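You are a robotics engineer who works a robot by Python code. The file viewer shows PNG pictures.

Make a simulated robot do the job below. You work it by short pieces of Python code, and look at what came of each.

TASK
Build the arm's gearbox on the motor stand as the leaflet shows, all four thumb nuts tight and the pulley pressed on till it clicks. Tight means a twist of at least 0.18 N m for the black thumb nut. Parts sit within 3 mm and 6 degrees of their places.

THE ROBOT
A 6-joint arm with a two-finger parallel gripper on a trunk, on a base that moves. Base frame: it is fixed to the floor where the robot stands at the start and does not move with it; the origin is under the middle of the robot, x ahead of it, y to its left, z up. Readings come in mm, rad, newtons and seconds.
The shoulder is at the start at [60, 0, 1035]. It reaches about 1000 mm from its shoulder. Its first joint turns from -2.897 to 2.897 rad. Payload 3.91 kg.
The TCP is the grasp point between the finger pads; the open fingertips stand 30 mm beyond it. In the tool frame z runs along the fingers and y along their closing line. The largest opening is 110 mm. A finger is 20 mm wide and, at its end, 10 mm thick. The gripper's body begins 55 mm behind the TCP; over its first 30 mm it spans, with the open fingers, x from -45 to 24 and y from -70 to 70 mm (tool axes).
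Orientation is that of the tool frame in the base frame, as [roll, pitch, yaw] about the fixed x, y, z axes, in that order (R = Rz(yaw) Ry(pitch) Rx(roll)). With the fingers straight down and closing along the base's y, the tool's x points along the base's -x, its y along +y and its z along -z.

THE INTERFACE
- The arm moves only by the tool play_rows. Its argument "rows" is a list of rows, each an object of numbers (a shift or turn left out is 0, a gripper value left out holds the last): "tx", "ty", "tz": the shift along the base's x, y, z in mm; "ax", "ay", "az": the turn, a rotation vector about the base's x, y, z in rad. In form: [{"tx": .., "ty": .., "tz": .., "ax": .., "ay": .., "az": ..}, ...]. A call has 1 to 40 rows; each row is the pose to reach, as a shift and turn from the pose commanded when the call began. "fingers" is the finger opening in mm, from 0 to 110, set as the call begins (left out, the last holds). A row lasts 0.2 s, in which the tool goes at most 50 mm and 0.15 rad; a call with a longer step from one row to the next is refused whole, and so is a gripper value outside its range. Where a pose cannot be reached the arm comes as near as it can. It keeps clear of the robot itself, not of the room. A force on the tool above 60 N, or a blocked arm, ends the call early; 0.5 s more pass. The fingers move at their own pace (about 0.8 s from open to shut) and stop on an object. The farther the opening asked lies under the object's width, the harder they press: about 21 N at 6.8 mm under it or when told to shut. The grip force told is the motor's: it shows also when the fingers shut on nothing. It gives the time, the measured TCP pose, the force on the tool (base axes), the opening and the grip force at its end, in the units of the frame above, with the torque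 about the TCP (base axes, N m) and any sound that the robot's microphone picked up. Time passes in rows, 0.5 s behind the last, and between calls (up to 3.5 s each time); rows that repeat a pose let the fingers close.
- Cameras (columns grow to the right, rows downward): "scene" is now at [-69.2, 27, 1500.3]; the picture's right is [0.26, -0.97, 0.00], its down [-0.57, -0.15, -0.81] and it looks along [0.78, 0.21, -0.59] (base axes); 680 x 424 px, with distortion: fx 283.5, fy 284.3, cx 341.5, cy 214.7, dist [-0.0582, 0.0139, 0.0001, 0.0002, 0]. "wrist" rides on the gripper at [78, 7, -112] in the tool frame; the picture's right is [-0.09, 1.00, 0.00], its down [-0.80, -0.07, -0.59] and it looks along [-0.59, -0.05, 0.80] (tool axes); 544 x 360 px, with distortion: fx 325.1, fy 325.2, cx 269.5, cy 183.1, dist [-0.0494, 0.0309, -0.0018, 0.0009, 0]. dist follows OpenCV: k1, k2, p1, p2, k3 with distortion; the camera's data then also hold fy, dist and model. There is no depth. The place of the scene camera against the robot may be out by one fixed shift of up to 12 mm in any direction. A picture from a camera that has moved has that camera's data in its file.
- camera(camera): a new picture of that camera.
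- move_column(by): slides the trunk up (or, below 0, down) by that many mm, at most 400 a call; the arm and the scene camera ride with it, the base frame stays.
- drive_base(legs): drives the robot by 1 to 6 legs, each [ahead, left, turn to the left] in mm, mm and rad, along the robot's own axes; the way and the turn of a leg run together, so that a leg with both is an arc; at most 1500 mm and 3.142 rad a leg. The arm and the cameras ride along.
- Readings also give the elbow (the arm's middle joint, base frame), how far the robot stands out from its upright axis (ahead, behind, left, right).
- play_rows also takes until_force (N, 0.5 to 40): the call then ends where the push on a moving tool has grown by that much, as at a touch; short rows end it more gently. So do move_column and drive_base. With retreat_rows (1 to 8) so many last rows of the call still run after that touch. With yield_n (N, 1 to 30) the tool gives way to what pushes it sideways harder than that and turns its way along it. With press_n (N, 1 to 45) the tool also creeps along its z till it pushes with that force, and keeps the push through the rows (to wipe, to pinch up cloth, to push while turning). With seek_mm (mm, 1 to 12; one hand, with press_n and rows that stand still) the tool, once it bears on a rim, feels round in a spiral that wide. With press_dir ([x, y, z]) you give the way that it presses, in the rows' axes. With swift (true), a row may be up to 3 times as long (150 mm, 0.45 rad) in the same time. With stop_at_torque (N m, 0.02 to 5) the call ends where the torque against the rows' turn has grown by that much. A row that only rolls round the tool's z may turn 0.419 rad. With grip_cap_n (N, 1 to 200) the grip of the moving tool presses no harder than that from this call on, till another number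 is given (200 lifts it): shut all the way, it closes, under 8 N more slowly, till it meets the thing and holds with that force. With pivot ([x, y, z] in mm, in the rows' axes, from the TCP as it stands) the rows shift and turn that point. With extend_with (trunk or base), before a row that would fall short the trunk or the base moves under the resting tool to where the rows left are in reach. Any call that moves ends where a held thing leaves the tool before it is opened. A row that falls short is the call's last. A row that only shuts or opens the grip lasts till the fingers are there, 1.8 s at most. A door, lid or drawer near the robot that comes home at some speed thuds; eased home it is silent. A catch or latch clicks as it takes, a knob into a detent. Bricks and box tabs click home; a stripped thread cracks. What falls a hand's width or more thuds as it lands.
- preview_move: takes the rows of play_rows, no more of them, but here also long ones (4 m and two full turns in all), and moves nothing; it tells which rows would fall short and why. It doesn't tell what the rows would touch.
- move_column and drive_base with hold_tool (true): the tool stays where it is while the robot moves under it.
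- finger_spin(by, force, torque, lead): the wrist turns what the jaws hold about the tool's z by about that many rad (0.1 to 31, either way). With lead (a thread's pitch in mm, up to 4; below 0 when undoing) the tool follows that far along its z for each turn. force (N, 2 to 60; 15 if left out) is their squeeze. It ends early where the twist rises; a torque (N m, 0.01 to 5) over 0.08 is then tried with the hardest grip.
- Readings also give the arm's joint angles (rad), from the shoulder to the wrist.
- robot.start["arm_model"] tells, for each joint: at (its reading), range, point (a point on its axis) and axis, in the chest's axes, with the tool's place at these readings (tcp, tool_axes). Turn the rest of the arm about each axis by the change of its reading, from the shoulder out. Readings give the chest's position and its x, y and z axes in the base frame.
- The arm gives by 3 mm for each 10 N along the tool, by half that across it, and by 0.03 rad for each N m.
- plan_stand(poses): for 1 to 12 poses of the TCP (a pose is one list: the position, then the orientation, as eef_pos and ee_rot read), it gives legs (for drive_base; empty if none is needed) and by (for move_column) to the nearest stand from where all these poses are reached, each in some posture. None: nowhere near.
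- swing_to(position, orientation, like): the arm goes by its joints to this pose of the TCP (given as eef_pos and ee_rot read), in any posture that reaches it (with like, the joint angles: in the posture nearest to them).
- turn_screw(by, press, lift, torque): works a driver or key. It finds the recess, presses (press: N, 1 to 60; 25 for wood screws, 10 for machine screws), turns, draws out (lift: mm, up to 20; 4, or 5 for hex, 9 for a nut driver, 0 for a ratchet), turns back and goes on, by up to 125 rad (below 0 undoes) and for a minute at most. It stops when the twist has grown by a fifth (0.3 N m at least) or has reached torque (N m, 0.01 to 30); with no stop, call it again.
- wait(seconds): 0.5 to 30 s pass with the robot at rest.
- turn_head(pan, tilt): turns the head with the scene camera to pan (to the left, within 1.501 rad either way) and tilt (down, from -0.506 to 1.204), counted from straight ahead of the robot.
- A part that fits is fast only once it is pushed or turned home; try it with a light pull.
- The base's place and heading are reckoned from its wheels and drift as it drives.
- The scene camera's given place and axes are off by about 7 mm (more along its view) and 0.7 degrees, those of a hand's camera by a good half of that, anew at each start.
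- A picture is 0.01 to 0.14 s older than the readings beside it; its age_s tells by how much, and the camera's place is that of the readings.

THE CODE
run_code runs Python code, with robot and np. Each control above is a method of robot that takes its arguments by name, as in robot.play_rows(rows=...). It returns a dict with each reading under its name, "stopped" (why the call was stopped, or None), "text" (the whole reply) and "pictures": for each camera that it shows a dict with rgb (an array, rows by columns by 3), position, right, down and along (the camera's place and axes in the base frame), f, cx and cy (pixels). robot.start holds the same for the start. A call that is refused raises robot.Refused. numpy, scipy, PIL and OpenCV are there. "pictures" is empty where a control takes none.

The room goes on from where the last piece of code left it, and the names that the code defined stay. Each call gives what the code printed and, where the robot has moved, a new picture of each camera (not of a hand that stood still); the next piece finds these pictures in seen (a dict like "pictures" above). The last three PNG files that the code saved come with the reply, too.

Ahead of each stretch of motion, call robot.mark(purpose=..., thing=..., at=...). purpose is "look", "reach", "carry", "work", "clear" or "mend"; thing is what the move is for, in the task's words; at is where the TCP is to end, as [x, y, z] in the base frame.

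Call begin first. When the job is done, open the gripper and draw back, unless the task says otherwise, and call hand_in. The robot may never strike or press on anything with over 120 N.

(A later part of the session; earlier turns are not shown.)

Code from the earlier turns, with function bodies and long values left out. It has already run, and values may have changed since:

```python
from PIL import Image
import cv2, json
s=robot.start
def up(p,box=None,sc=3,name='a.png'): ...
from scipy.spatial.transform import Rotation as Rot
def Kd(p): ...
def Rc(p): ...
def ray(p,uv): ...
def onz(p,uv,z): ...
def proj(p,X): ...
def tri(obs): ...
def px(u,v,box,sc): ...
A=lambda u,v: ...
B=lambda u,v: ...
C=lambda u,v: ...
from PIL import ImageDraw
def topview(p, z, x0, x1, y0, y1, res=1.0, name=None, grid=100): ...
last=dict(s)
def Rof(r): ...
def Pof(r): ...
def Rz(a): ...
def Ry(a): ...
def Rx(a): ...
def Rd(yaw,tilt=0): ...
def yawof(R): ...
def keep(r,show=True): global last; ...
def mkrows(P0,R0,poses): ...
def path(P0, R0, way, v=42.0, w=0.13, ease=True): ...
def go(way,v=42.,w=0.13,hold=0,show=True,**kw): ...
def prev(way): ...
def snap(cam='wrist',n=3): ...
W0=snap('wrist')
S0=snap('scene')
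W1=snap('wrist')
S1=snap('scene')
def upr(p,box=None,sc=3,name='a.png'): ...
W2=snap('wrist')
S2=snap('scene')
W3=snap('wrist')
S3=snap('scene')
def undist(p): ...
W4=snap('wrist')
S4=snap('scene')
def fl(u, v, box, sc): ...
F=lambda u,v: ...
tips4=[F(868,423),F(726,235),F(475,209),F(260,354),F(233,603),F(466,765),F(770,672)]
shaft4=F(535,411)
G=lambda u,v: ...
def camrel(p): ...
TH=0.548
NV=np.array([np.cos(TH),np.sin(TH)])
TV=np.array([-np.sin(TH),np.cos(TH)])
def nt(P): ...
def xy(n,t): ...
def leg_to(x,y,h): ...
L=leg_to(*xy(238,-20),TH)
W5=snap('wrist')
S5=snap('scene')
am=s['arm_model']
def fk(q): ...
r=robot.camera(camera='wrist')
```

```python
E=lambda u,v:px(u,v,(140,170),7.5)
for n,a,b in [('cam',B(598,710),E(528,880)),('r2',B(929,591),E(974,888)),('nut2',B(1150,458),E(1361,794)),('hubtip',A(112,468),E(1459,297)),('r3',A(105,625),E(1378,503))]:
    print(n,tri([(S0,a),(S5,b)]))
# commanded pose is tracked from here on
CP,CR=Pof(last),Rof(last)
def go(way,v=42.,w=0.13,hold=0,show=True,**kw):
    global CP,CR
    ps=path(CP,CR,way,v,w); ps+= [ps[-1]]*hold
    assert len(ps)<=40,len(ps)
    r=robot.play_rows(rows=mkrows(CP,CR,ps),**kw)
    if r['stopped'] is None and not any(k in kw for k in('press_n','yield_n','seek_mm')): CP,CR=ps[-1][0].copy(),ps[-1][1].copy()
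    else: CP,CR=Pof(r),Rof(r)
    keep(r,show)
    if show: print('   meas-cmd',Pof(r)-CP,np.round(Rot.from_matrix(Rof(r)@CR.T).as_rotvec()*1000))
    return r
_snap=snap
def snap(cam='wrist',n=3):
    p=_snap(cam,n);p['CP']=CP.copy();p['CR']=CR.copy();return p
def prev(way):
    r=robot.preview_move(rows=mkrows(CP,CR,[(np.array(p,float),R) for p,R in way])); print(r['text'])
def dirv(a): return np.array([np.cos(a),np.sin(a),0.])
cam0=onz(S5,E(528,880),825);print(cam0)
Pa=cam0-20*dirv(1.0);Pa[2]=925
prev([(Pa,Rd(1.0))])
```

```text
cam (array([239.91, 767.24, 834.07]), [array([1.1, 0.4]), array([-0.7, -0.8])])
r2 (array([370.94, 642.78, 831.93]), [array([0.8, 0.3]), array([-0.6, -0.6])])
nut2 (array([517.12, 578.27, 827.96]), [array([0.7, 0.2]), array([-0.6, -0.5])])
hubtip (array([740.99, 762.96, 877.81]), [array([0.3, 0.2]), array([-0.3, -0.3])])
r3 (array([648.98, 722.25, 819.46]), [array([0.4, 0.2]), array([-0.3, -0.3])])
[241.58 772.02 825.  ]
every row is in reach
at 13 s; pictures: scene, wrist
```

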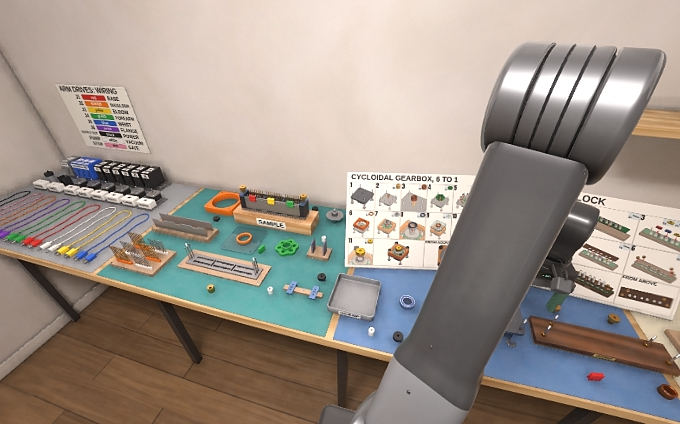

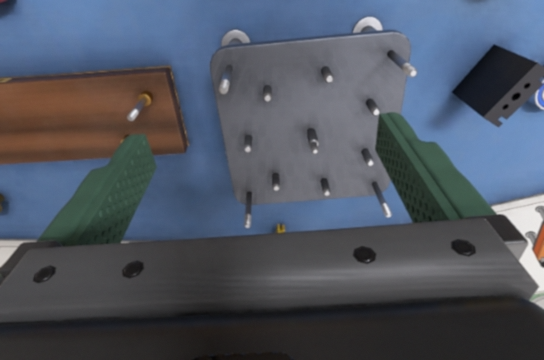

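```python
robot.mark(purpose='reach',thing='eccentric cam',at=[241,772,840])
go([([540,450,1000],Rd(0.8)),(Pa,Rd(1.0))],fingers=55)
W6=snap();S6=snap('scene')
upr(W6,(150,20,390,230),6,'a.png')
```

```text
pos [230.2 756.8 923.5] yaw 0.996 z [    7.    -6. -1000.] F [0.0, -0.2, 0.4] T [0.0, 0.01, -0.02] w 54.7 g 0.1 stop None
   > joints allow a turn about the tool's z of: [2.269, -3.665]
   meas-cmd [-0.57  1.61 -1.5 ] [-5. -7. -4.]
at 18 s; pictures: scene, wrist, a.png
```

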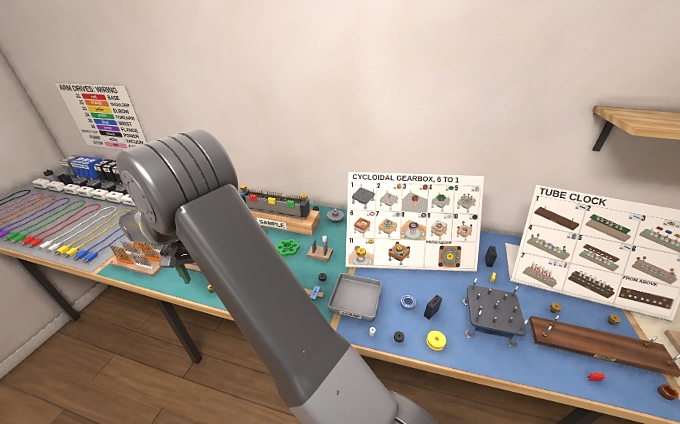

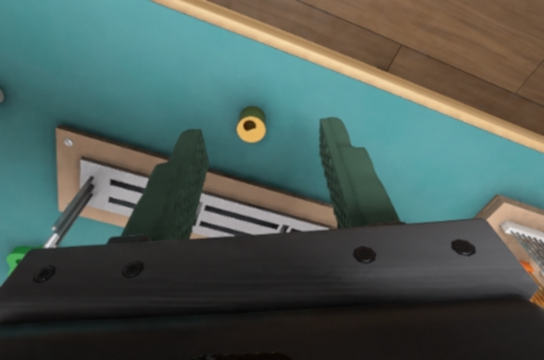

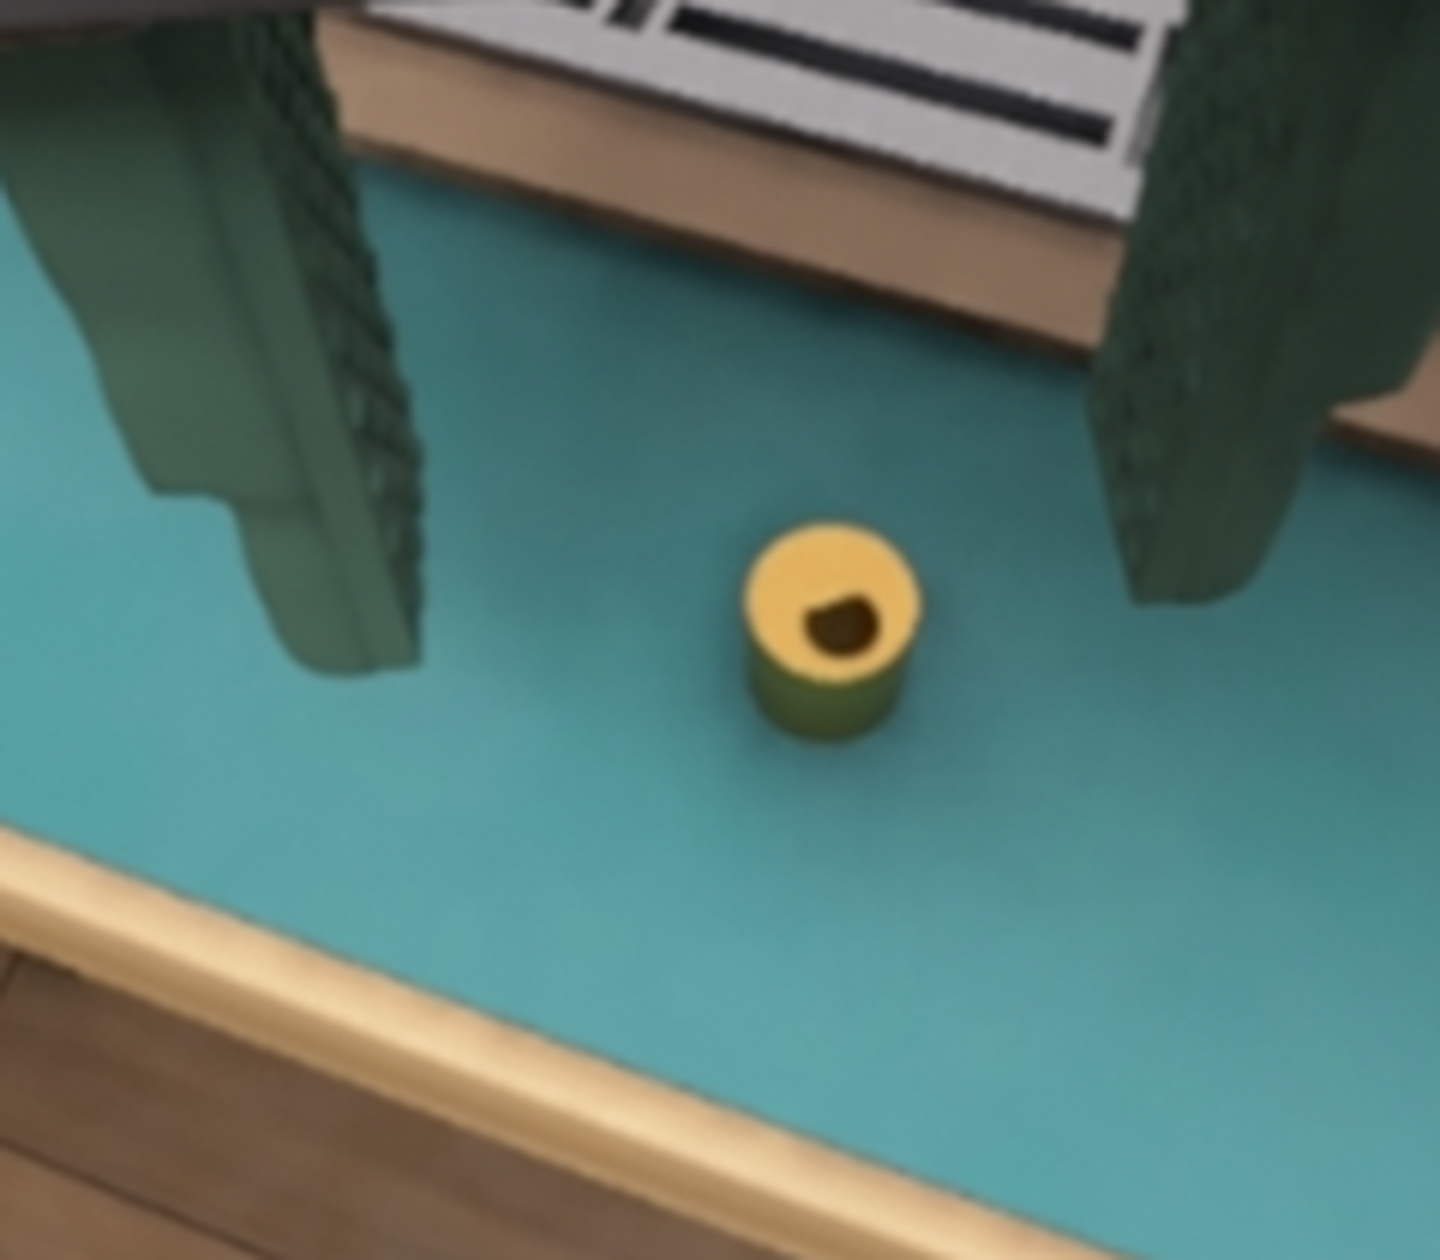

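```python
H=lambda u,v:fl(u,v,(150,20,390,230),6)
rel=[camrel(p) for p in [W0,W1,W2,W3,W4,W5,W6]]
tN=np.mean([a for a,b in rel],0);RN=Rot.from_matrix([b for a,b in rel]).mean().as_matrix();print(tN,RN)
def toolcam(t,R): 
    p={k:W0[k] for k in('f','fy','cx','cy','dist')};p.update(position=np.array(t),right=R[:,0],down=R[:,1],along=R[:,2]);return p
TC=toolcam(tN,RN)
obsF=[((10,27.35,30),H(420,665)),((-10,27.35,30),H(423,450)),((10,-27.35,30),H(1135,603)),((-10,-27.35,30),H(1087,400)),
      ((10,54.85,30),F(202,628)),((-10,54.85,30),F(222,455)),((10,-54.85,30),F(1375,528)),((-10,-54.85,30),F(1320,365))]
for X,uv in obsF: print(X,np.array(uv),proj(TC,X)-uv, onz(TC,uv,30))
upr(W6,(305,105,365,175),16,'a.png')
upr(W6,(160,115,220,185),16,'b.png')
upr(W6,(228,98,274,150),20,'c.png')
```

```text
[  78.77    7.46 -111.7 ] [[-0.09 -0.8  -0.59]
 [ 1.   -0.07 -0.05]
 [ 0.   -0.59  0.8 ]]
(10, 27.35, 30) [319.42 118.58] [4.76 0.07] [10.23 25.1  30.  ]
(-10, 27.35, 30) [318.92 154.42] [4.83 0.25] [-9.64 24.89 30.  ]
(10, -27.35, 30) [200.25 128.92] [10.01 -1.11] [  9.85 -32.31  30.  ]
(-10, -27.35, 30) [208.25 162.75] [ 9.47 -0.19] [ -9.68 -32.29  30.  ]
(10, 54.85, 30) [379.  113.8] [3.67 0.34] [10.32 53.09 30.  ]
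(-10, 54.85, 30) [375.  148.4] [3.09 2.27] [-8.52 53.14 30.  ]
(10, -54.85, 30) [144.4 133.8] [10.66 -1.38] [  9.74 -60.34  30.  ]
(-10, -54.85, 30) [155.4 166.4] [10.79  0.04] [ -9.48 -60.55  30.  ]
at 18 s; pictures: a.png, b.png, c.png
```

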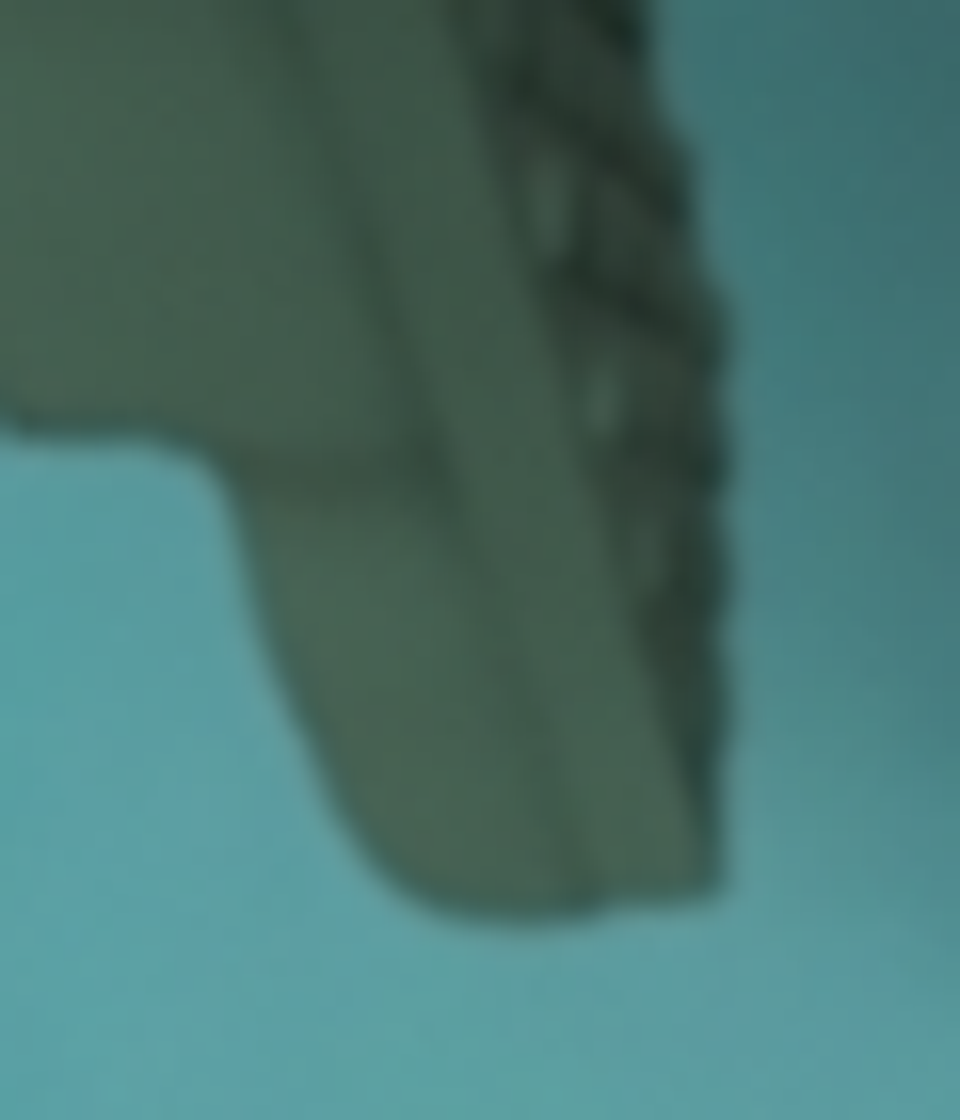

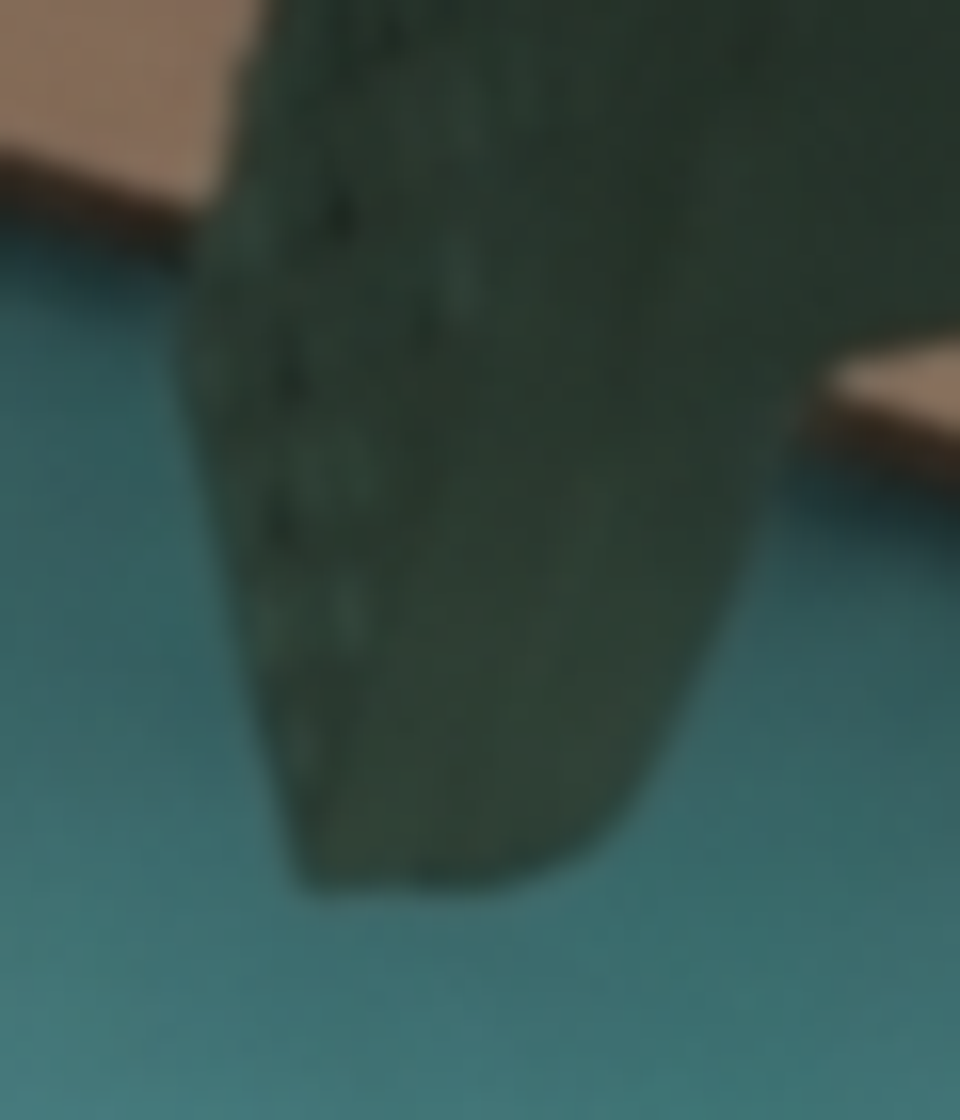

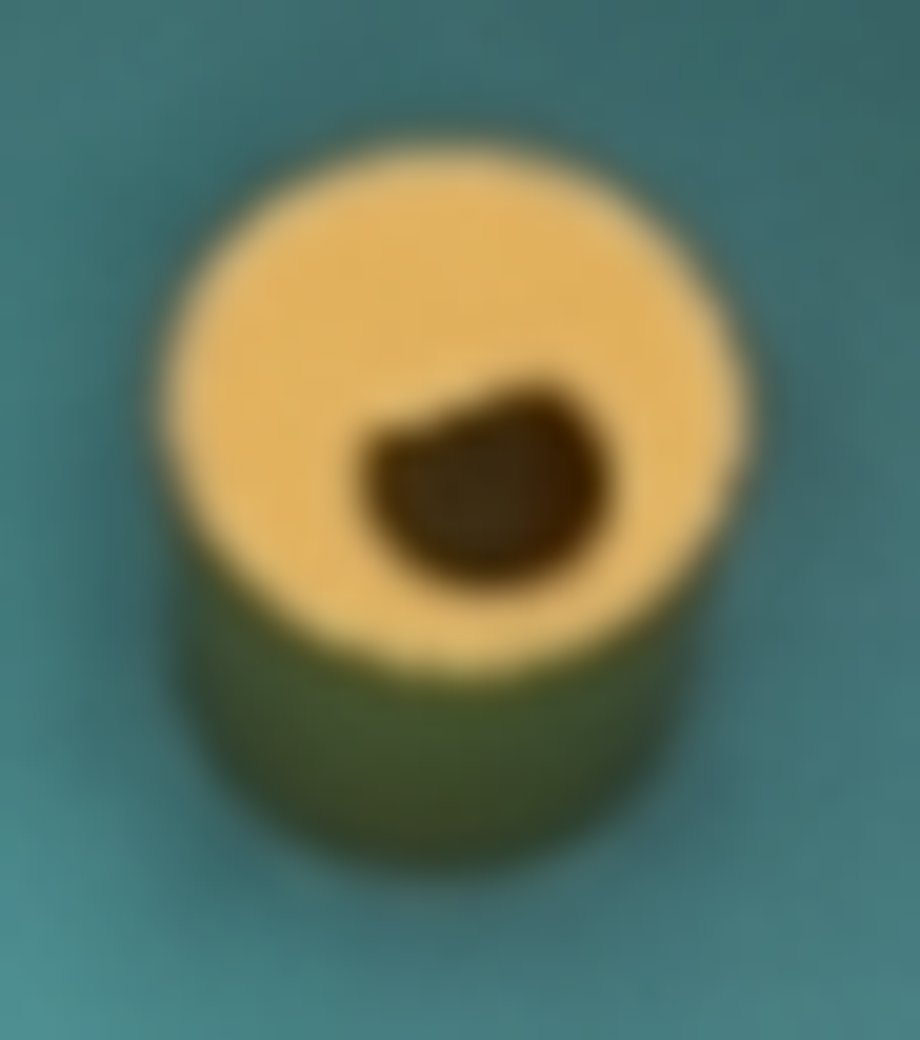

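```python
from scipy.optimize import least_squares
from scipy.ndimage import map_coordinates, gaussian_filter
KW,DW=Kd(W0)
def gray(p): return p['rgb'].astype(np.float32).mean(2)
def blob(p,uv,r=3.5,it=4):
    g=gray(p);uv=np.array(uv,float)
    for _ in range(it):
        xs=np.arange(-r,r+.01,.25);X,Y=np.meshgrid(xs,xs);m=X**2+Y**2<=r*r
        v=map_coordinates(g,[uv[1]+Y,uv[0]+X],order=3,prefilter=True)
        mx=v[m].max();w=np.clip(v-(mx-.35*(mx-v[m].min())),0,None)*m
        uv=uv+np.array([(w*X).sum(),(w*Y).sum()])/w.sum()
    return uv
# leaflet correspondences through the plane
BL=np.array([606,568,812.]);ex=np.array([321,-303,0.]);ex/=np.linalg.norm(ex);ey=np.array([.40,.40,.83]);ey-=ex*(ey@ex);ey/=np.linalg.norm(ey)
def rectleaf(p,res=.8):
    a,b=np.meshgrid(np.arange(-40,480,res),np.arange(350,-40,-res))
    P=BL+a[...,None]*ex+b[...,None]*ey
    uv=proj(p,P.reshape(-1,3)).reshape(a.shape+(2,)).astype(np.float32)
    return cv2.remap(p['rgb'],uv[...,0],uv[...,1],cv2.INTER_CUBIC),uv
mask=np.zeros((360,544),np.uint8);mask[4:215,4:540]=255
cv2.fillPoly(mask,[np.array([[20,260],[120,125],[165,125],[165,190],[130,260]]),np.array([[368,105],[410,105],[520,225],[400,260],[368,160]])],0)
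sift=cv2.SIFT_create(4000,contrastThreshold=0.02)
feats=[]
for p in [W1,W2,W3]:
    im,uv=rectleaf(p);m=cv2.remap(mask,uv[...,0],uv[...,1],cv2.INTER_NEAREST)
    m[:55]=0;m[-55:]=0;m[:,:60]=0;m[:,-60:]=0
    k,de=sift.detectAndCompute(cv2.cvtColor(im,cv2.COLOR_RGB2GRAY),cv2.erode(m,np.ones((11,11))))
    pts=np.array([q.pt for q in k])-0.25
    feats.append((pts,de,np.stack([map_coordinates(uv[...,i],[pts[:,1],pts[:,0]],order=1) for i in(0,1)],1)))
LM=[]
for i,j in[(0,1),(0,2),(1,2)]:
    ms=[m for m,n in cv2.BFMatcher().knnMatch(feats[i][1],feats[j][1],k=2) if m.distance<.75*n.distance]
    a=np.array([m.queryIdx for m in ms]);b=np.array([m.trainIdx for m in ms])
    Hh,inl=cv2.findHomography(feats[i][0][a],feats[j][0][b],cv2.RANSAC,1.0);inl=inl.ravel()>0
    print(i,j,len(ms),inl.sum());LM.append((i,j,feats[i][2][a[inl]],feats[j][2][b[inl]]))
t4=np.array([blob(W4,u) for u in tips4+[shaft4]]);print(t4-np.array(tips4+[shaft4]))
t0={0:G(990,98),3:G(425,268),4:G(567,434),5:G(849,438),6:G(1036,280),7:G(729,176)}
t0={k:blob(W0,u,2.2) for k,u in t0.items()}
t5=np.array([blob(W5,u+[3.,-6.5],4.) for u in t4]);t5=np.array([blob(W5,u) for u in t5]);print(t5-t4)
```

```text
0 1 336 237
0 2 172 116
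1 2 154 94
[[ 0.34 -0.2 ]
 [ 0.15  0.4 ]
 [ 0.18  0.14]
 [ 0.23 -0.02]
 [ 0.29  0.09]
 [ 0.2   0.07]
 [ 0.21 -0.22]
 [ 0.12  0.22]]
[[ 1.29 -5.82]
 [ 1.6  -4.88]
 [ 2.13 -4.69]
 [ 2.64 -5.77]
 [ 2.96 -7.09]
 [ 2.71 -7.89]
 [ 1.64 -7.07]
 [ 2.4  -6.32]]
at 18 s; pictures: none, as the robot has not moved
```

```python
def mkcam(P,R):
    p={k:W0[k] for k in('f','fy','cx','cy','dist')};p.update(position=np.array(P,float),right=R[:,0],down=R[:,1],along=R[:,2]);return p
def rv(a): return Rot.from_rotvec(a).as_matrix()
def toolest(p,wc=0.6):
    R2=Rc(p)@RN.T;P2=p['position']-R2@tN
    R=rv(wc*Rot.from_matrix(R2@p['R'].T).as_rotvec())@p['R']
    return p['P']+wc*(P2-p['P']),R
Fa=lambda u,v:fl(u,v,(305,105,365,175),16);Fb=lambda u,v:fl(u,v,(160,115,220,185),16)
obsF=[((10,27.35,30),Fa(727,898)),((10,-27.35,30),Fb(300,893)),((-10,-27.35,30),Fb(178,350)),
      ((10,54.85,30),F(202,628)),((10,-54.85,30),F(1375,528)),((-10,-54.85,30),F(1320,365))]
views=[W0,W1,W2,W3,W4]
TE=[toolest(p) for p in views]
def standpts(x,y,z,yaw,Rp,dz):
    a=yaw+np.arange(7)*2*np.pi/7
    return np.r_[np.c_[x+Rp*np.cos(a),y+Rp*np.sin(a),np.full(7,z)],[[x,y,z+dz]]]
def res(v,ret=False):
    t=tN+v[:3];R=rv(v[3:6]/1000)@RN
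    r=[v[:3]/2.5,v[3:6]/4.5]
    cams=[]
    for i,(P,Rt) in enumerate(TE):
        d=v[6+6*i:12+6*i];Rr=rv(d[3:]/1000)@Rt;cams.append(mkcam(P+d[:3]+Rr@t,Rr@R));r+=[d[:3]/.5,d[3:]/2]
    o=6+6*len(TE)
    nrm=np.cross(ex,ey)+v[o]*ex/1000+v[o+1]*ey/1000;p0=BL+v[o+2]*np.cross(ex,ey)
    for i,j,a,b in LM:
        c=cams[i+1];vv=ray(c,a);X=c['position']+vv*(((p0-c['position'])@nrm)/(vv@nrm))[:,None]
        r.append((proj(cams[j+1],X)-b).ravel()/.6)
    SP=standpts(*v[o+3:o+9])
    r.append((proj(cams[4],SP)-t4).ravel()/.15)
    r.append((proj(cams[0],SP[list(t0)])-np.array(list(t0.values()))).ravel()/.2)
    tc=mkcam(t,R);pad,dx,dzf=v[o+9:o+12]
    for X,uv in obsF:
        X=np.array([X[0]+np.sign(X[0])*dx,X[1]+np.sign(X[1])*pad,X[2]+dzf]);r.append((proj(tc,X)-uv)/.5)
    r.append([(pad-.5)/.7,dx/.4,dzf/.4])
    if ret: return r
    return np.concatenate(r)
v0=np.r_[np.zeros(6+30+3),747,152,890,-1.0,46,10,0,0,0]
sol=least_squares(res,v0);v=sol.x
sd=np.sqrt(np.diag(np.linalg.inv(sol.jac.T@sol.jac)))
print(v[:6],sd[:6]);print(v[6:36].reshape(-1,6));print(v[36:],sd[36:])
print([np.round(np.sqrt(np.mean(np.square(x))),2) for x in res(v,True)])
```

```text
[-1.31  2.88  1.89 -4.11 -1.2   0.6 ] [0.55 0.35 0.84 1.85 1.98 1.91]
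[[ 0.13  0.16  0.14 -0.19 -2.53  1.58]
 [-0.45 -0.11 -0.2  -1.29  1.26  0.35]
 [ 0.05 -0.27 -0.61 -0.37  1.59  0.06]
 [ 0.41  0.38  0.81  0.6  -1.96 -0.54]
 [-0.13 -0.16 -0.14 -0.23  0.94 -0.76]]
[-47.38 -71.17  12.03 746.11 156.78 898.02  -1.02  45.81  10.32   0.91  -0.36  -0.2 ] [3.57 3.74 2.17 0.89 0.66 1.52 0.   0.25 0.2  0.25 0.13 0.39]
[np.float64(0.85), np.float64(0.55), np.float64(0.29), np.float64(0.86), np.float64(0.59), np.float64(0.53), np.float64(0.77), np.float64(0.47), np.float64(1.14), np.float64(0.61), np.float64(0.29), np.float64(0.36), np.float64(0.42), np.float64(0.44), np.float64(0.39), np.float64(0.66), np.float64(1.19), np.float64(0.68), np.float64(0.71), np.float64(0.23), np.float64(0.55), np.float64(0.59), np.float64(0.95), np.float64(0.69)]
at 18 s; pictures: none, as the robot has not moved
```

```python
tC=tN+v[:3];RC=rv(v[3:6]/1000)@RN
def wc(p):
    P,R=toolest(p);c=mkcam(P+R@tC,R@RC);c['rgb']=p['rgb'];return c
def tc(p):
    c=mkcam(tC,RC);c['rgb']=p['rgb'];return c
def circ(c,r,z,a): return np.c_[c[0]+r*np.cos(a),c[1]+r*np.sin(a),np.full(len(a),z)]
def edges(cam,X,Nrm,rng=2.5,chan=None,sign=0):
    # X: 3D points on a curve, Nrm: 3D outward normals. gives subpixel edge pixels, image normals, strength
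    uv=proj(cam,X);T=np.cross(Nrm,[0,0,1.]) 
    tt=proj(cam,X+.05*T)-uv;n=np.c_[tt[:,1],-tt[:,0]];n/=np.linalg.norm(n,axis=1)[:,None]
    n*=np.sign(((proj(cam,X+.05*Nrm)-uv)*n).sum(1))[:,None]
    ss=np.arange(-rng-1,rng+1.01,.125)
    pts=uv[:,None]+ss[None,:,None]*n[:,None]
    im=cam['rgb'].astype(float)
    if chan is None:
        pr=np.stack([map_coordinates(im[...,k],[pts[...,1],pts[...,0]],order=3,mode='nearest') for k in range(3)],-1)
        g=np.linalg.norm(pr[:,8:]-pr[:,:-8],axis=2)
    else:
        pr=map_coordinates(im@np.array(chan,float),[pts[...,1],pts[...,0]],order=3,mode='nearest');g=pr[:,8:]-pr[:,:-8]
        g=np.abs(g) if sign==0 else g*sign
    sm=ss[4:-4];k=g.argmax(1);mx=g.max(1)
    w=np.clip(g-.6*mx[:,None],0,None)*(np.abs(sm[None]-sm[k][:,None])<1.6)
    off=(w*sm).sum(1)/np.maximum(w.sum(1),1e-9)
    ok=(np.abs(off)<rng)&(mx>0)&(uv[:,0]>3)&(uv[:,0]<540)&(uv[:,1]>3)&(uv[:,1]<356)
    return uv+off[:,None]*n,n,mx*ok
def fitcirc(cam,c,r,z,arcs=((0,360),),fixr=False,rng=2.5,chan=None,sign=0,thr=8,n=72,show=True):
    c=np.array(c[:2],float);a=np.radians(np.concatenate([np.arange(p,q,360/n) for p,q in arcs]))
    for it in range(3):
        e,nn,m=edges(cam,circ(c,r,z,a),np.c_[np.cos(a),np.sin(a),0*a],rng if it==0 else min(rng,1.6),chan,sign)
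        ok=m>thr;Q=onz(cam,e[ok],z)[:,:2]
        f=lambda x:np.linalg.norm(Q-x[:2],axis=1)-(r if fixr else x[2])
        so=least_squares(f,np.r_[c,r],loss='soft_l1',f_scale=.1);c=so.x[:2];r=r if fixr else so.x[2]
    if show: print('circ c',c,'r %.2f z %.1f n %d/%d rms %.2f'%(r,z,ok.sum(),len(a),np.sqrt(np.mean(so.fun**2))))
    return c,r,e[ok]
def overlay(p,curves,box,sc,name,pts=()):
    im=Image.fromarray(p['rgb']).crop(box);im=im.resize((int(im.width*sc),int(im.height*sc)),Image.BICUBIC);d=ImageDraw.Draw(im)
    cols=[(255,0,0),(0,255,255),(255,0,255),(0,255,0),(255,255,0)]
    T=lambda uv:[((u-box[0]+.5)*sc,(w-box[1]+.5)*sc) for u,w in uv]
    for i,c in enumerate(curves): d.line(T(c),fill=cols[i%5],width=1)
    for u,w in T(pts): d.ellipse([u-1.5,w-1.5,u+1.5,w+1.5],fill=(255,0,0))
    im.rotate(180).save(name)
AA=np.linspace(0,2*np.pi,73)
c6=wc(W6);J=lambda u,v:fl(u,v,(228,98,274,150),20)
zt=841
c,r,e=fitcirc(c6,onz(c6,J(457,415),zt),9.5,zt)
h,rh,e2=fitcirc(c6,onz(c6,J(487,480),zt),4,zt,arcs=((75+70,75+290),))
print('ecc',np.linalg.norm(c-h),np.arctan2(*(c-h)[::-1]))
for zb in (820,821,823,825): cb,rb,e3=fitcirc(c6,c,r,zb,arcs=((180,300),),fixr=True,rng=4)
print(onz(c6,np.array([J(385,440),J(530,385)]),zt))
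```

```text
circ c [250.07 767.45] r 9.41 z 841.0 n 72/72 rms 0.07
circ c [249.13 764.72] r 4.05 z 841.0 n 44/44 rms 0.03
ecc 2.889909440075901 1.236583688020925
circ c [251.32 768.6 ] r 9.41 z 820.0 n 24/24 rms 0.06
circ c [251.01 768.32] r 9.41 z 821.0 n 24/24 rms 0.05
circ c [250.39 767.74] r 9.41 z 823.0 n 24/24 rms 0.04
circ c [249.76 767.16] r 9.41 z 825.0 n 24/24 rms 0.03
[[247.4  767.79 841.  ]
 [252.44 766.4  841.  ]]
at 18 s; pictures: none, as the robot has not moved
```

```python
# take the steady offset between command and reading into account
def bias():
    return Pof(last)-CP
Pb=np.array([250.1,767.5,886]);
CR=rv(np.array([-3,-4,0])/1000)@CR   # commanded frame started from a noisy reading
go([(Pb,Rd(1.25))],fingers=40)
W7=snap()
c7=wc(W7)
c,r,e=fitcirc(c7,[250,767.5],9.4,zt,rng=6)
h,rh,e2=fitcirc(c7,c-2.9*dirv(1.25)[:2],4,zt,arcs=((72+70,72+290),))
overlay(W7,[proj(c7,circ(c,r,zt,AA)),proj(c7,circ(h,rh,zt,AA))],(210,80,320,180),11,'a.png')
```

```text
pos [250.9 768.3 885.4] yaw 1.253 z [   -5.    -1. -1000.] F [-0.1, -0.6, 0.4] T [0.0, 0.0, -0.03] w 39.8 g 0.0 stop None
   > joints allow a turn about the tool's z of: [2.443, -3.316]
   meas-cmd [ 0.8  0.8 -0.6] [-1.  5.  3.]
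Traceback (most recent call last):
  File "code22", line 10, in <module>
    c,r,e=fitcirc(c7,[250,767.5],9.4,zt,rng=6)
          ~~~~~~~^^^^^^^^^^^^^^^^^^^^^^^^^^^^^
  File "code21", line 31, in fitcirc
    ok=m>thr;Q=onz(cam,e[ok],z)[:,:2]
               ~~~^^^^^^^^^^^^^
  File "code2", line 15, in onz
    v=ray(p,uv); o=np.array(p['position'],float)
  File "code2", line 10, in ray
    n=cv2.undistortPointsIter(np.array(uv,float).reshape(-1,1,2),K,d,None,None,(3,50,1e-9)).reshape(-1,2)
      ~~~~~~~~~~~~~~~~~~~~~~~^^^^^^^^^^^^^^^^^^^^^^^^^^^^^^^^^^^^^^^^^^^^^^^^^^^^^^^^^^^^^^
cv2.error: OpenCV(4.12.0) /io/opencv/modules/calib3d/src/undistort.dispatch.cpp:347: error: (-215:Assertion failed) CV_IS_MAT(_src) && CV_IS_MAT(_dst) && (_src->rows == 1 || _src->cols == 1) && (_dst->rows == 1 || _dst->cols == 1) && _src->cols + _src->rows - 1 == _dst->rows + _dst->cols - 1 && (CV_MAT_TYPE(_src->type) == CV_32FC2 || CV_MAT_TYPE(_src->type) == CV_64FC2) && (CV_MAT_TYPE(_dst->type) == CV_32FC2 || CV_MAT_TYPE(_dst->type) == CV_64FC2) in function 'cvUndistortPointsInternal'
at 19 s; pictures: scene, wrist
```

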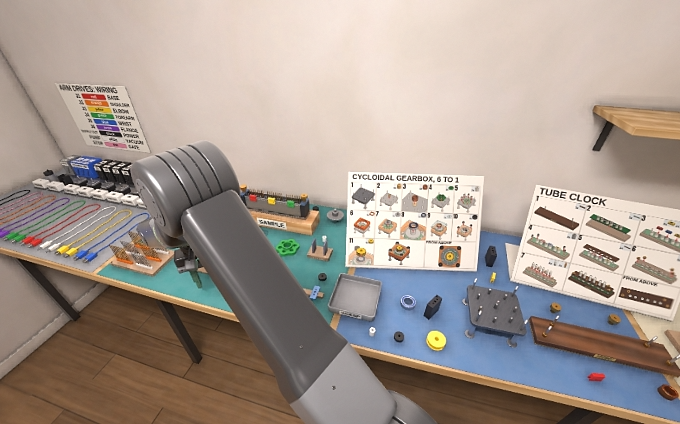

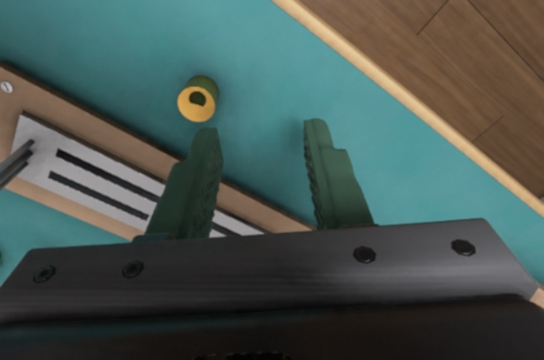

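```python
print(last['text'])
for p,uv,sc in[(W6,(251,129),(68,142)),(W7,(197,104),(6,87))]:
    print(p['P'],p['position'],p['q'],p['base'],camrel(p)[0],yawof(p['R']))
    print(onz(p,uv,841),onz(wc(p),uv,841),onz(wc(p),sc,832))
```

```text
time: 19.0
eef_pos: [250.9, 768.3, 885.4]
ee_rot: [3.137, -0.003, -1.889]
wrist_force: [-0.1, -0.6, 0.4]
torque: [0.0, 0.0, -0.03]
width: 39.8
finger_force: 0.0
joint angles: [-1.152, 0.997, 0.0, 1.082, 0.007, 1.061, 0.454]
elbow: [228.6, 472.4, 1312.4]
joints allow a turn about the tool's z of: [2.443, -3.316]
trunk travel left (down, up): [-450.0, 90.0]
robot x, y, heading: [225.3, 109.8, 0.555]
stands out: [427.0, 280.0, 627.0, 280.0]
chest position: [222.7, 109.6, 1036.3]
chest axes: [[0.8486, 0.5291, -0.0006], [-0.5291, 0.8486, -0.0022], [-0.0007, 0.0022, 1.0]]
head pan, tilt: [0.258, 0.63]
[230.2 756.8 923.5] [ 180.8  695.2 1035.4] [-1.19  0.93  0.    1.1  -0.01  1.12  0.75] [225.3  109.8    0.56] [  78.67    6.98 -111.89] 0.9956012464534328
[252.9  764.78 841.  ] [249.78 767.34 841.  ] [363.46 697.33 832.  ]
[250.9 768.3 885.4] [219.9 695.6 997.9] [-1.15  1.    0.    1.08  0.01  1.06  0.45] [225.3  109.8    0.56] [  79.09    7.21 -112.23] 1.2525788755528207
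[278.87 741.4  841.  ] [275.18 743.25 841.  ] [364.86 697.72 832.  ]
at 19 s; pictures: none, as the robot has not moved
```

```python
W7=snap();c7=wc(W7)
print(tri([(c6,blob(W6,(68,142.5),3)),(c7,blob(W7,(6.5,87),4))]))
c,r,e=fitcirc(c7,onz(c7,(196.5,104),zt),9.4,zt,rng=4)
h,rh,e2=fitcirc(c7,onz(c7,(197.5,99),zt),4,zt,arcs=((150,350),))
print('ecc',np.linalg.norm(c-h),np.arctan2(*(c-h)[::-1]))
for zb in (822,824,826): cb,rb,e3=fitcirc(c7,c,r,zb,arcs=((170,280),),fixr=True,rng=4)
overlay(W7,[proj(c7,circ(c,r,zt,AA)),proj(c7,circ(h,rh,zt,AA))],(165,65,235,135),15,'a.png')
```

```text
(array([403.5 , 698.34, 786.93]), [array([0.2, 0.2]), array([-0.2, -0.4])])
circ c [275.82 743.2 ] r 9.40 z 841.0 n 72/72 rms 0.05
circ c [273.84 741.01] r 4.19 z 841.0 n 40/40 rms 0.03
ecc 2.954668046782827 0.8365387653415829
circ c [276.12 743.56] r 9.40 z 822.0 n 22/22 rms 0.03
circ c [275.54 743.12] r 9.40 z 824.0 n 22/22 rms 0.03
circ c [274.95 742.68] r 9.40 z 826.0 n 22/22 rms 0.03
at 19 s; pictures: a.png
```

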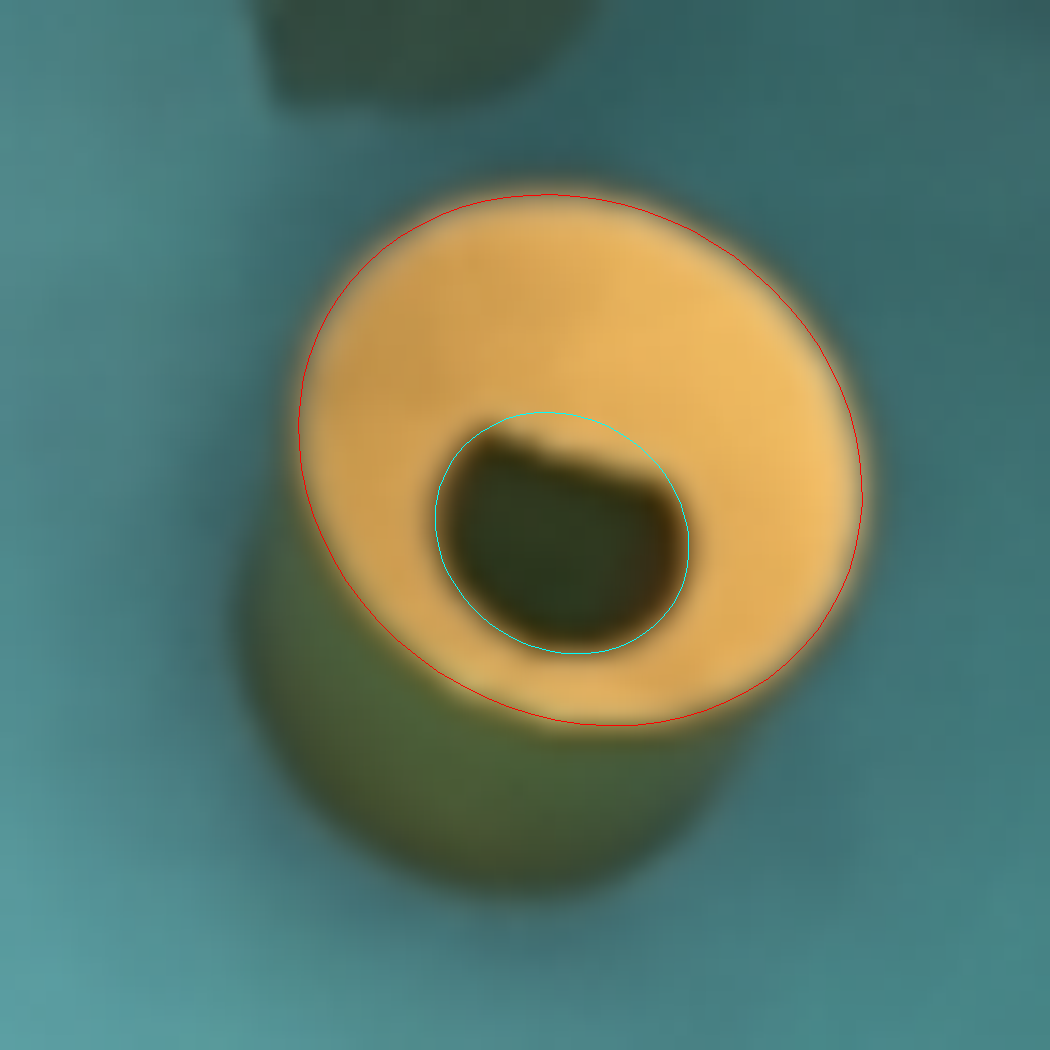

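```python
CR=rv(np.array([0,4,0])/1000)@CR
robot.mark(purpose='reach',thing='eccentric cam',at=[275.8,743.2,856])
go([([274,744,882],Rd(0.87)),([275.2,742.4,866],Rd(0.84))])
W8=snap();c8=wc(W8)
c,r,e=fitcirc(c8,c,9.4,zt,rng=4)
h,rh,e2=fitcirc(c8,c-2.95*dirv(.84)[:2],4.2,zt,arcs=((48+65,48+295),))
print('ecc',np.linalg.norm(c-h),np.arctan2(*(c-h)[::-1]))
for zb in (822,824): cb,rb,e3=fitcirc(c8,c,r,zb,arcs=((170,280),),fixr=True,rng=4)
overlay(W8,[proj(c8,circ(c,r,zt,AA)),proj(c8,circ(h,rh,zt,AA))],(205,95,325,190),11,'a.png')
print(tri([(c7,proj(c7,[275.82,743.2,zt])),(c8,proj(c8,np.r_[c,zt]))]))
```

```text
pos [275.8 745.3 866. ] yaw 0.843 z [   -1.    -2. -1000.] F [0.0, 0.5, -0.2] T [0.0, 0.02, 0.0] w 39.8 g 0.1 stop None
   > joints allow a turn about the tool's z of: [2.094, -3.84]
   meas-cmd [0.6 2.9 0. ] [-2.  1.  3.]
Traceback (most recent call last):
  File "code25", line 6, in <module>
    c,r,e=fitcirc(c8,c,9.4,zt,rng=4)
          ~~~~~~~^^^^^^^^^^^^^^^^^^^
  File "code21", line 31, in fitcirc
    ok=m>thr;Q=onz(cam,e[ok],z)[:,:2]
               ~~~^^^^^^^^^^^^^
  File "code2", line 15, in onz
    v=ray(p,uv); o=np.array(p['position'],float)
  File "code2", line 10, in ray
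    n=cv2.undistortPointsIter(np.array(uv,float).reshape(-1,1,2),K,d,None,None,(3,50,1e-9)).reshape(-1,2)
      ~~~~~~~~~~~~~~~~~~~~~~~^^^^^^^^^^^^^^^^^^^^^^^^^^^^^^^^^^^^^^^^^^^^^^^^^^^^^^^^^^^^^^
cv2.error: OpenCV(4.12.0) /io/opencv/modules/calib3d/src/undistort.dispatch.cpp:347: error: (-215:Assertion failed) CV_IS_MAT(_src) && CV_IS_MAT(_dst) && (_src->rows == 1 || _src->cols == 1) && (_dst->rows == 1 || _dst->cols == 1) && _src->cols + _src->rows - 1 == _dst->rows + _dst->cols - 1 && (CV_MAT_TYPE(_src->type) == CV_32FC2 || CV_MAT_TYPE(_src->type) == CV_64FC2) && (CV_MAT_TYPE(_dst->type) == CV_32FC2 || CV_MAT_TYPE(_dst->type) == CV_64FC2) in function 'cvUndistortPointsInternal'
at 20 s; pictures: scene, wrist
```

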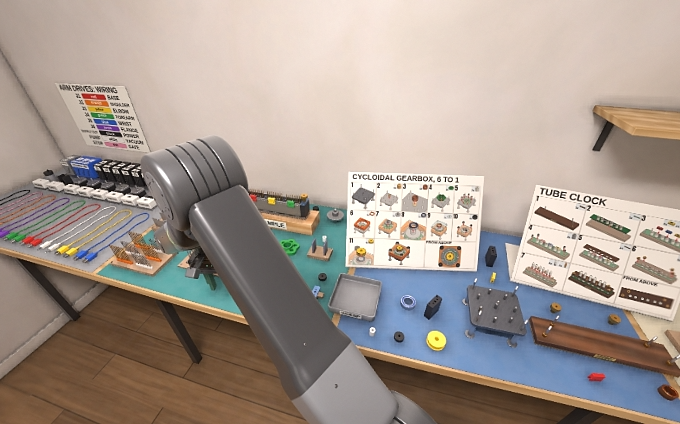

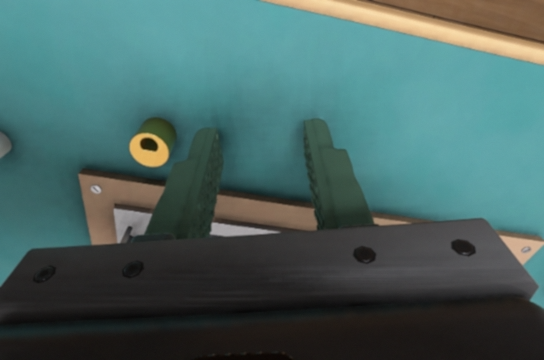

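```python
W8=snap();c8=wc(W8)
print(tri([(c6,blob(W6,(68,142.5),3)),(c7,blob(W7,(6.5,87),4)),(c8,blob(W8,(96,189),4))]))
print(tri([(c6,(56,126)),(c8,(79.5,172))]))
c,r,e=fitcirc(c8,onz(c8,(149.5,149),zt),9.4,zt,rng=4)
h,rh,e2=fitcirc(c8,onz(c8,(149,144),zt),4.2,zt,arcs=((110,300),))
print('ecc',np.linalg.norm(c-h),np.arctan2(*(c-h)[::-1]))
for zb in (822,824): cb,rb,e3=fitcirc(c8,c,r,zb,arcs=((130,240),),fixr=True,rng=4)
overlay(W8,[proj(c8,circ(c,r,zt,AA)),proj(c8,circ(h,rh,zt,AA))],(110,100,230,190),11,'a.png')
print(last['text'])
```

```text
(array([364.61, 698.34, 830.1 ]), [array([-0. ,  0.6]), array([ 0.5, -0.5]), array([-0.3, -0.2])])
(array([353.61, 685.93, 837.47]), [array([0.9, 0.4]), array([-1.2, -0.4])])
circ c [314.31 706.09] r 9.41 z 841.0 n 72/72 rms 0.07
circ c [311.87 704.5 ] r 4.18 z 841.0 n 38/38 rms 0.03
ecc 2.9177840395699275 0.5762054956775005
circ c [315.3  706.23] r 9.41 z 822.0 n 22/22 rms 0.04
circ c [314.15 706.07] r 9.41 z 824.0 n 22/22 rms 0.05
time: 20.4
eef_pos: [275.8, 745.3, 866.0]
ee_rot: [-3.141, -0.002, -2.299]
wrist_force: [0.0, 0.5, -0.2]
torque: [0.0, 0.02, 0.0]
width: 39.8
finger_force: 0.1
joint angles: [-1.119, 0.981, 0.0, 1.189, 0.0, 0.97, 0.833]
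elbow: [242.3, 466.3, 1318.0]
joints allow a turn about the tool's z of: [2.094, -3.84]
trunk travel left (down, up): [-450.0, 90.0]
robot x, y, heading: [225.3, 109.8, 0.555]
stands out: [428.0, 280.0, 597.0, 280.0]
chest position: [222.8, 109.5, 1036.3]
chest axes: [[0.8486, 0.5291, -0.0006], [-0.5291, 0.8486, -0.002], [-0.0006, 0.002, 1.0]]
head pan, tilt: [0.258, 0.63]
at 20 s; pictures: a.png
```

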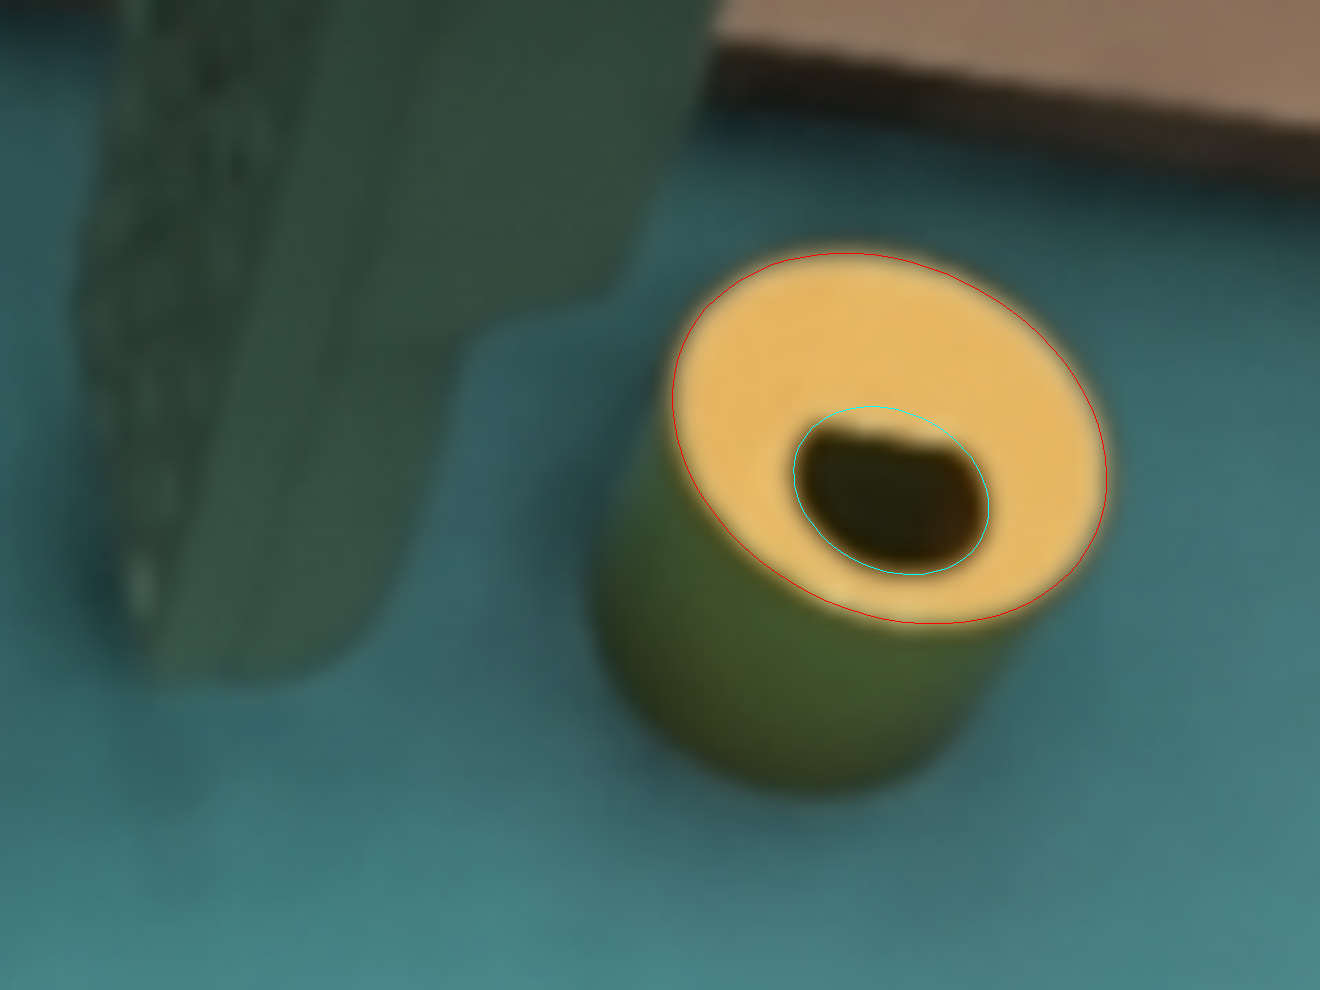

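```python
upr(W6,(0,150,140,260),9,'a.png')
up(S5,(235,245,275,290),20,'b.png')
b=onz(c6,(92,180),835);print(b,nt(b))
for z in(890,900,910,920,930): print(z,proj(c6,[b[0],b[1],z]))
```

```text
[376.04 727.42 835.  ] [699.95 424.99]
890 [ 53.86 231.03]
900 [ 45.1  242.73]
910 [ 35.58 255.42]
920 [ 25.17 269.24]
930 [ 13.71 284.37]
at 20 s; pictures: a.png, b.png
```

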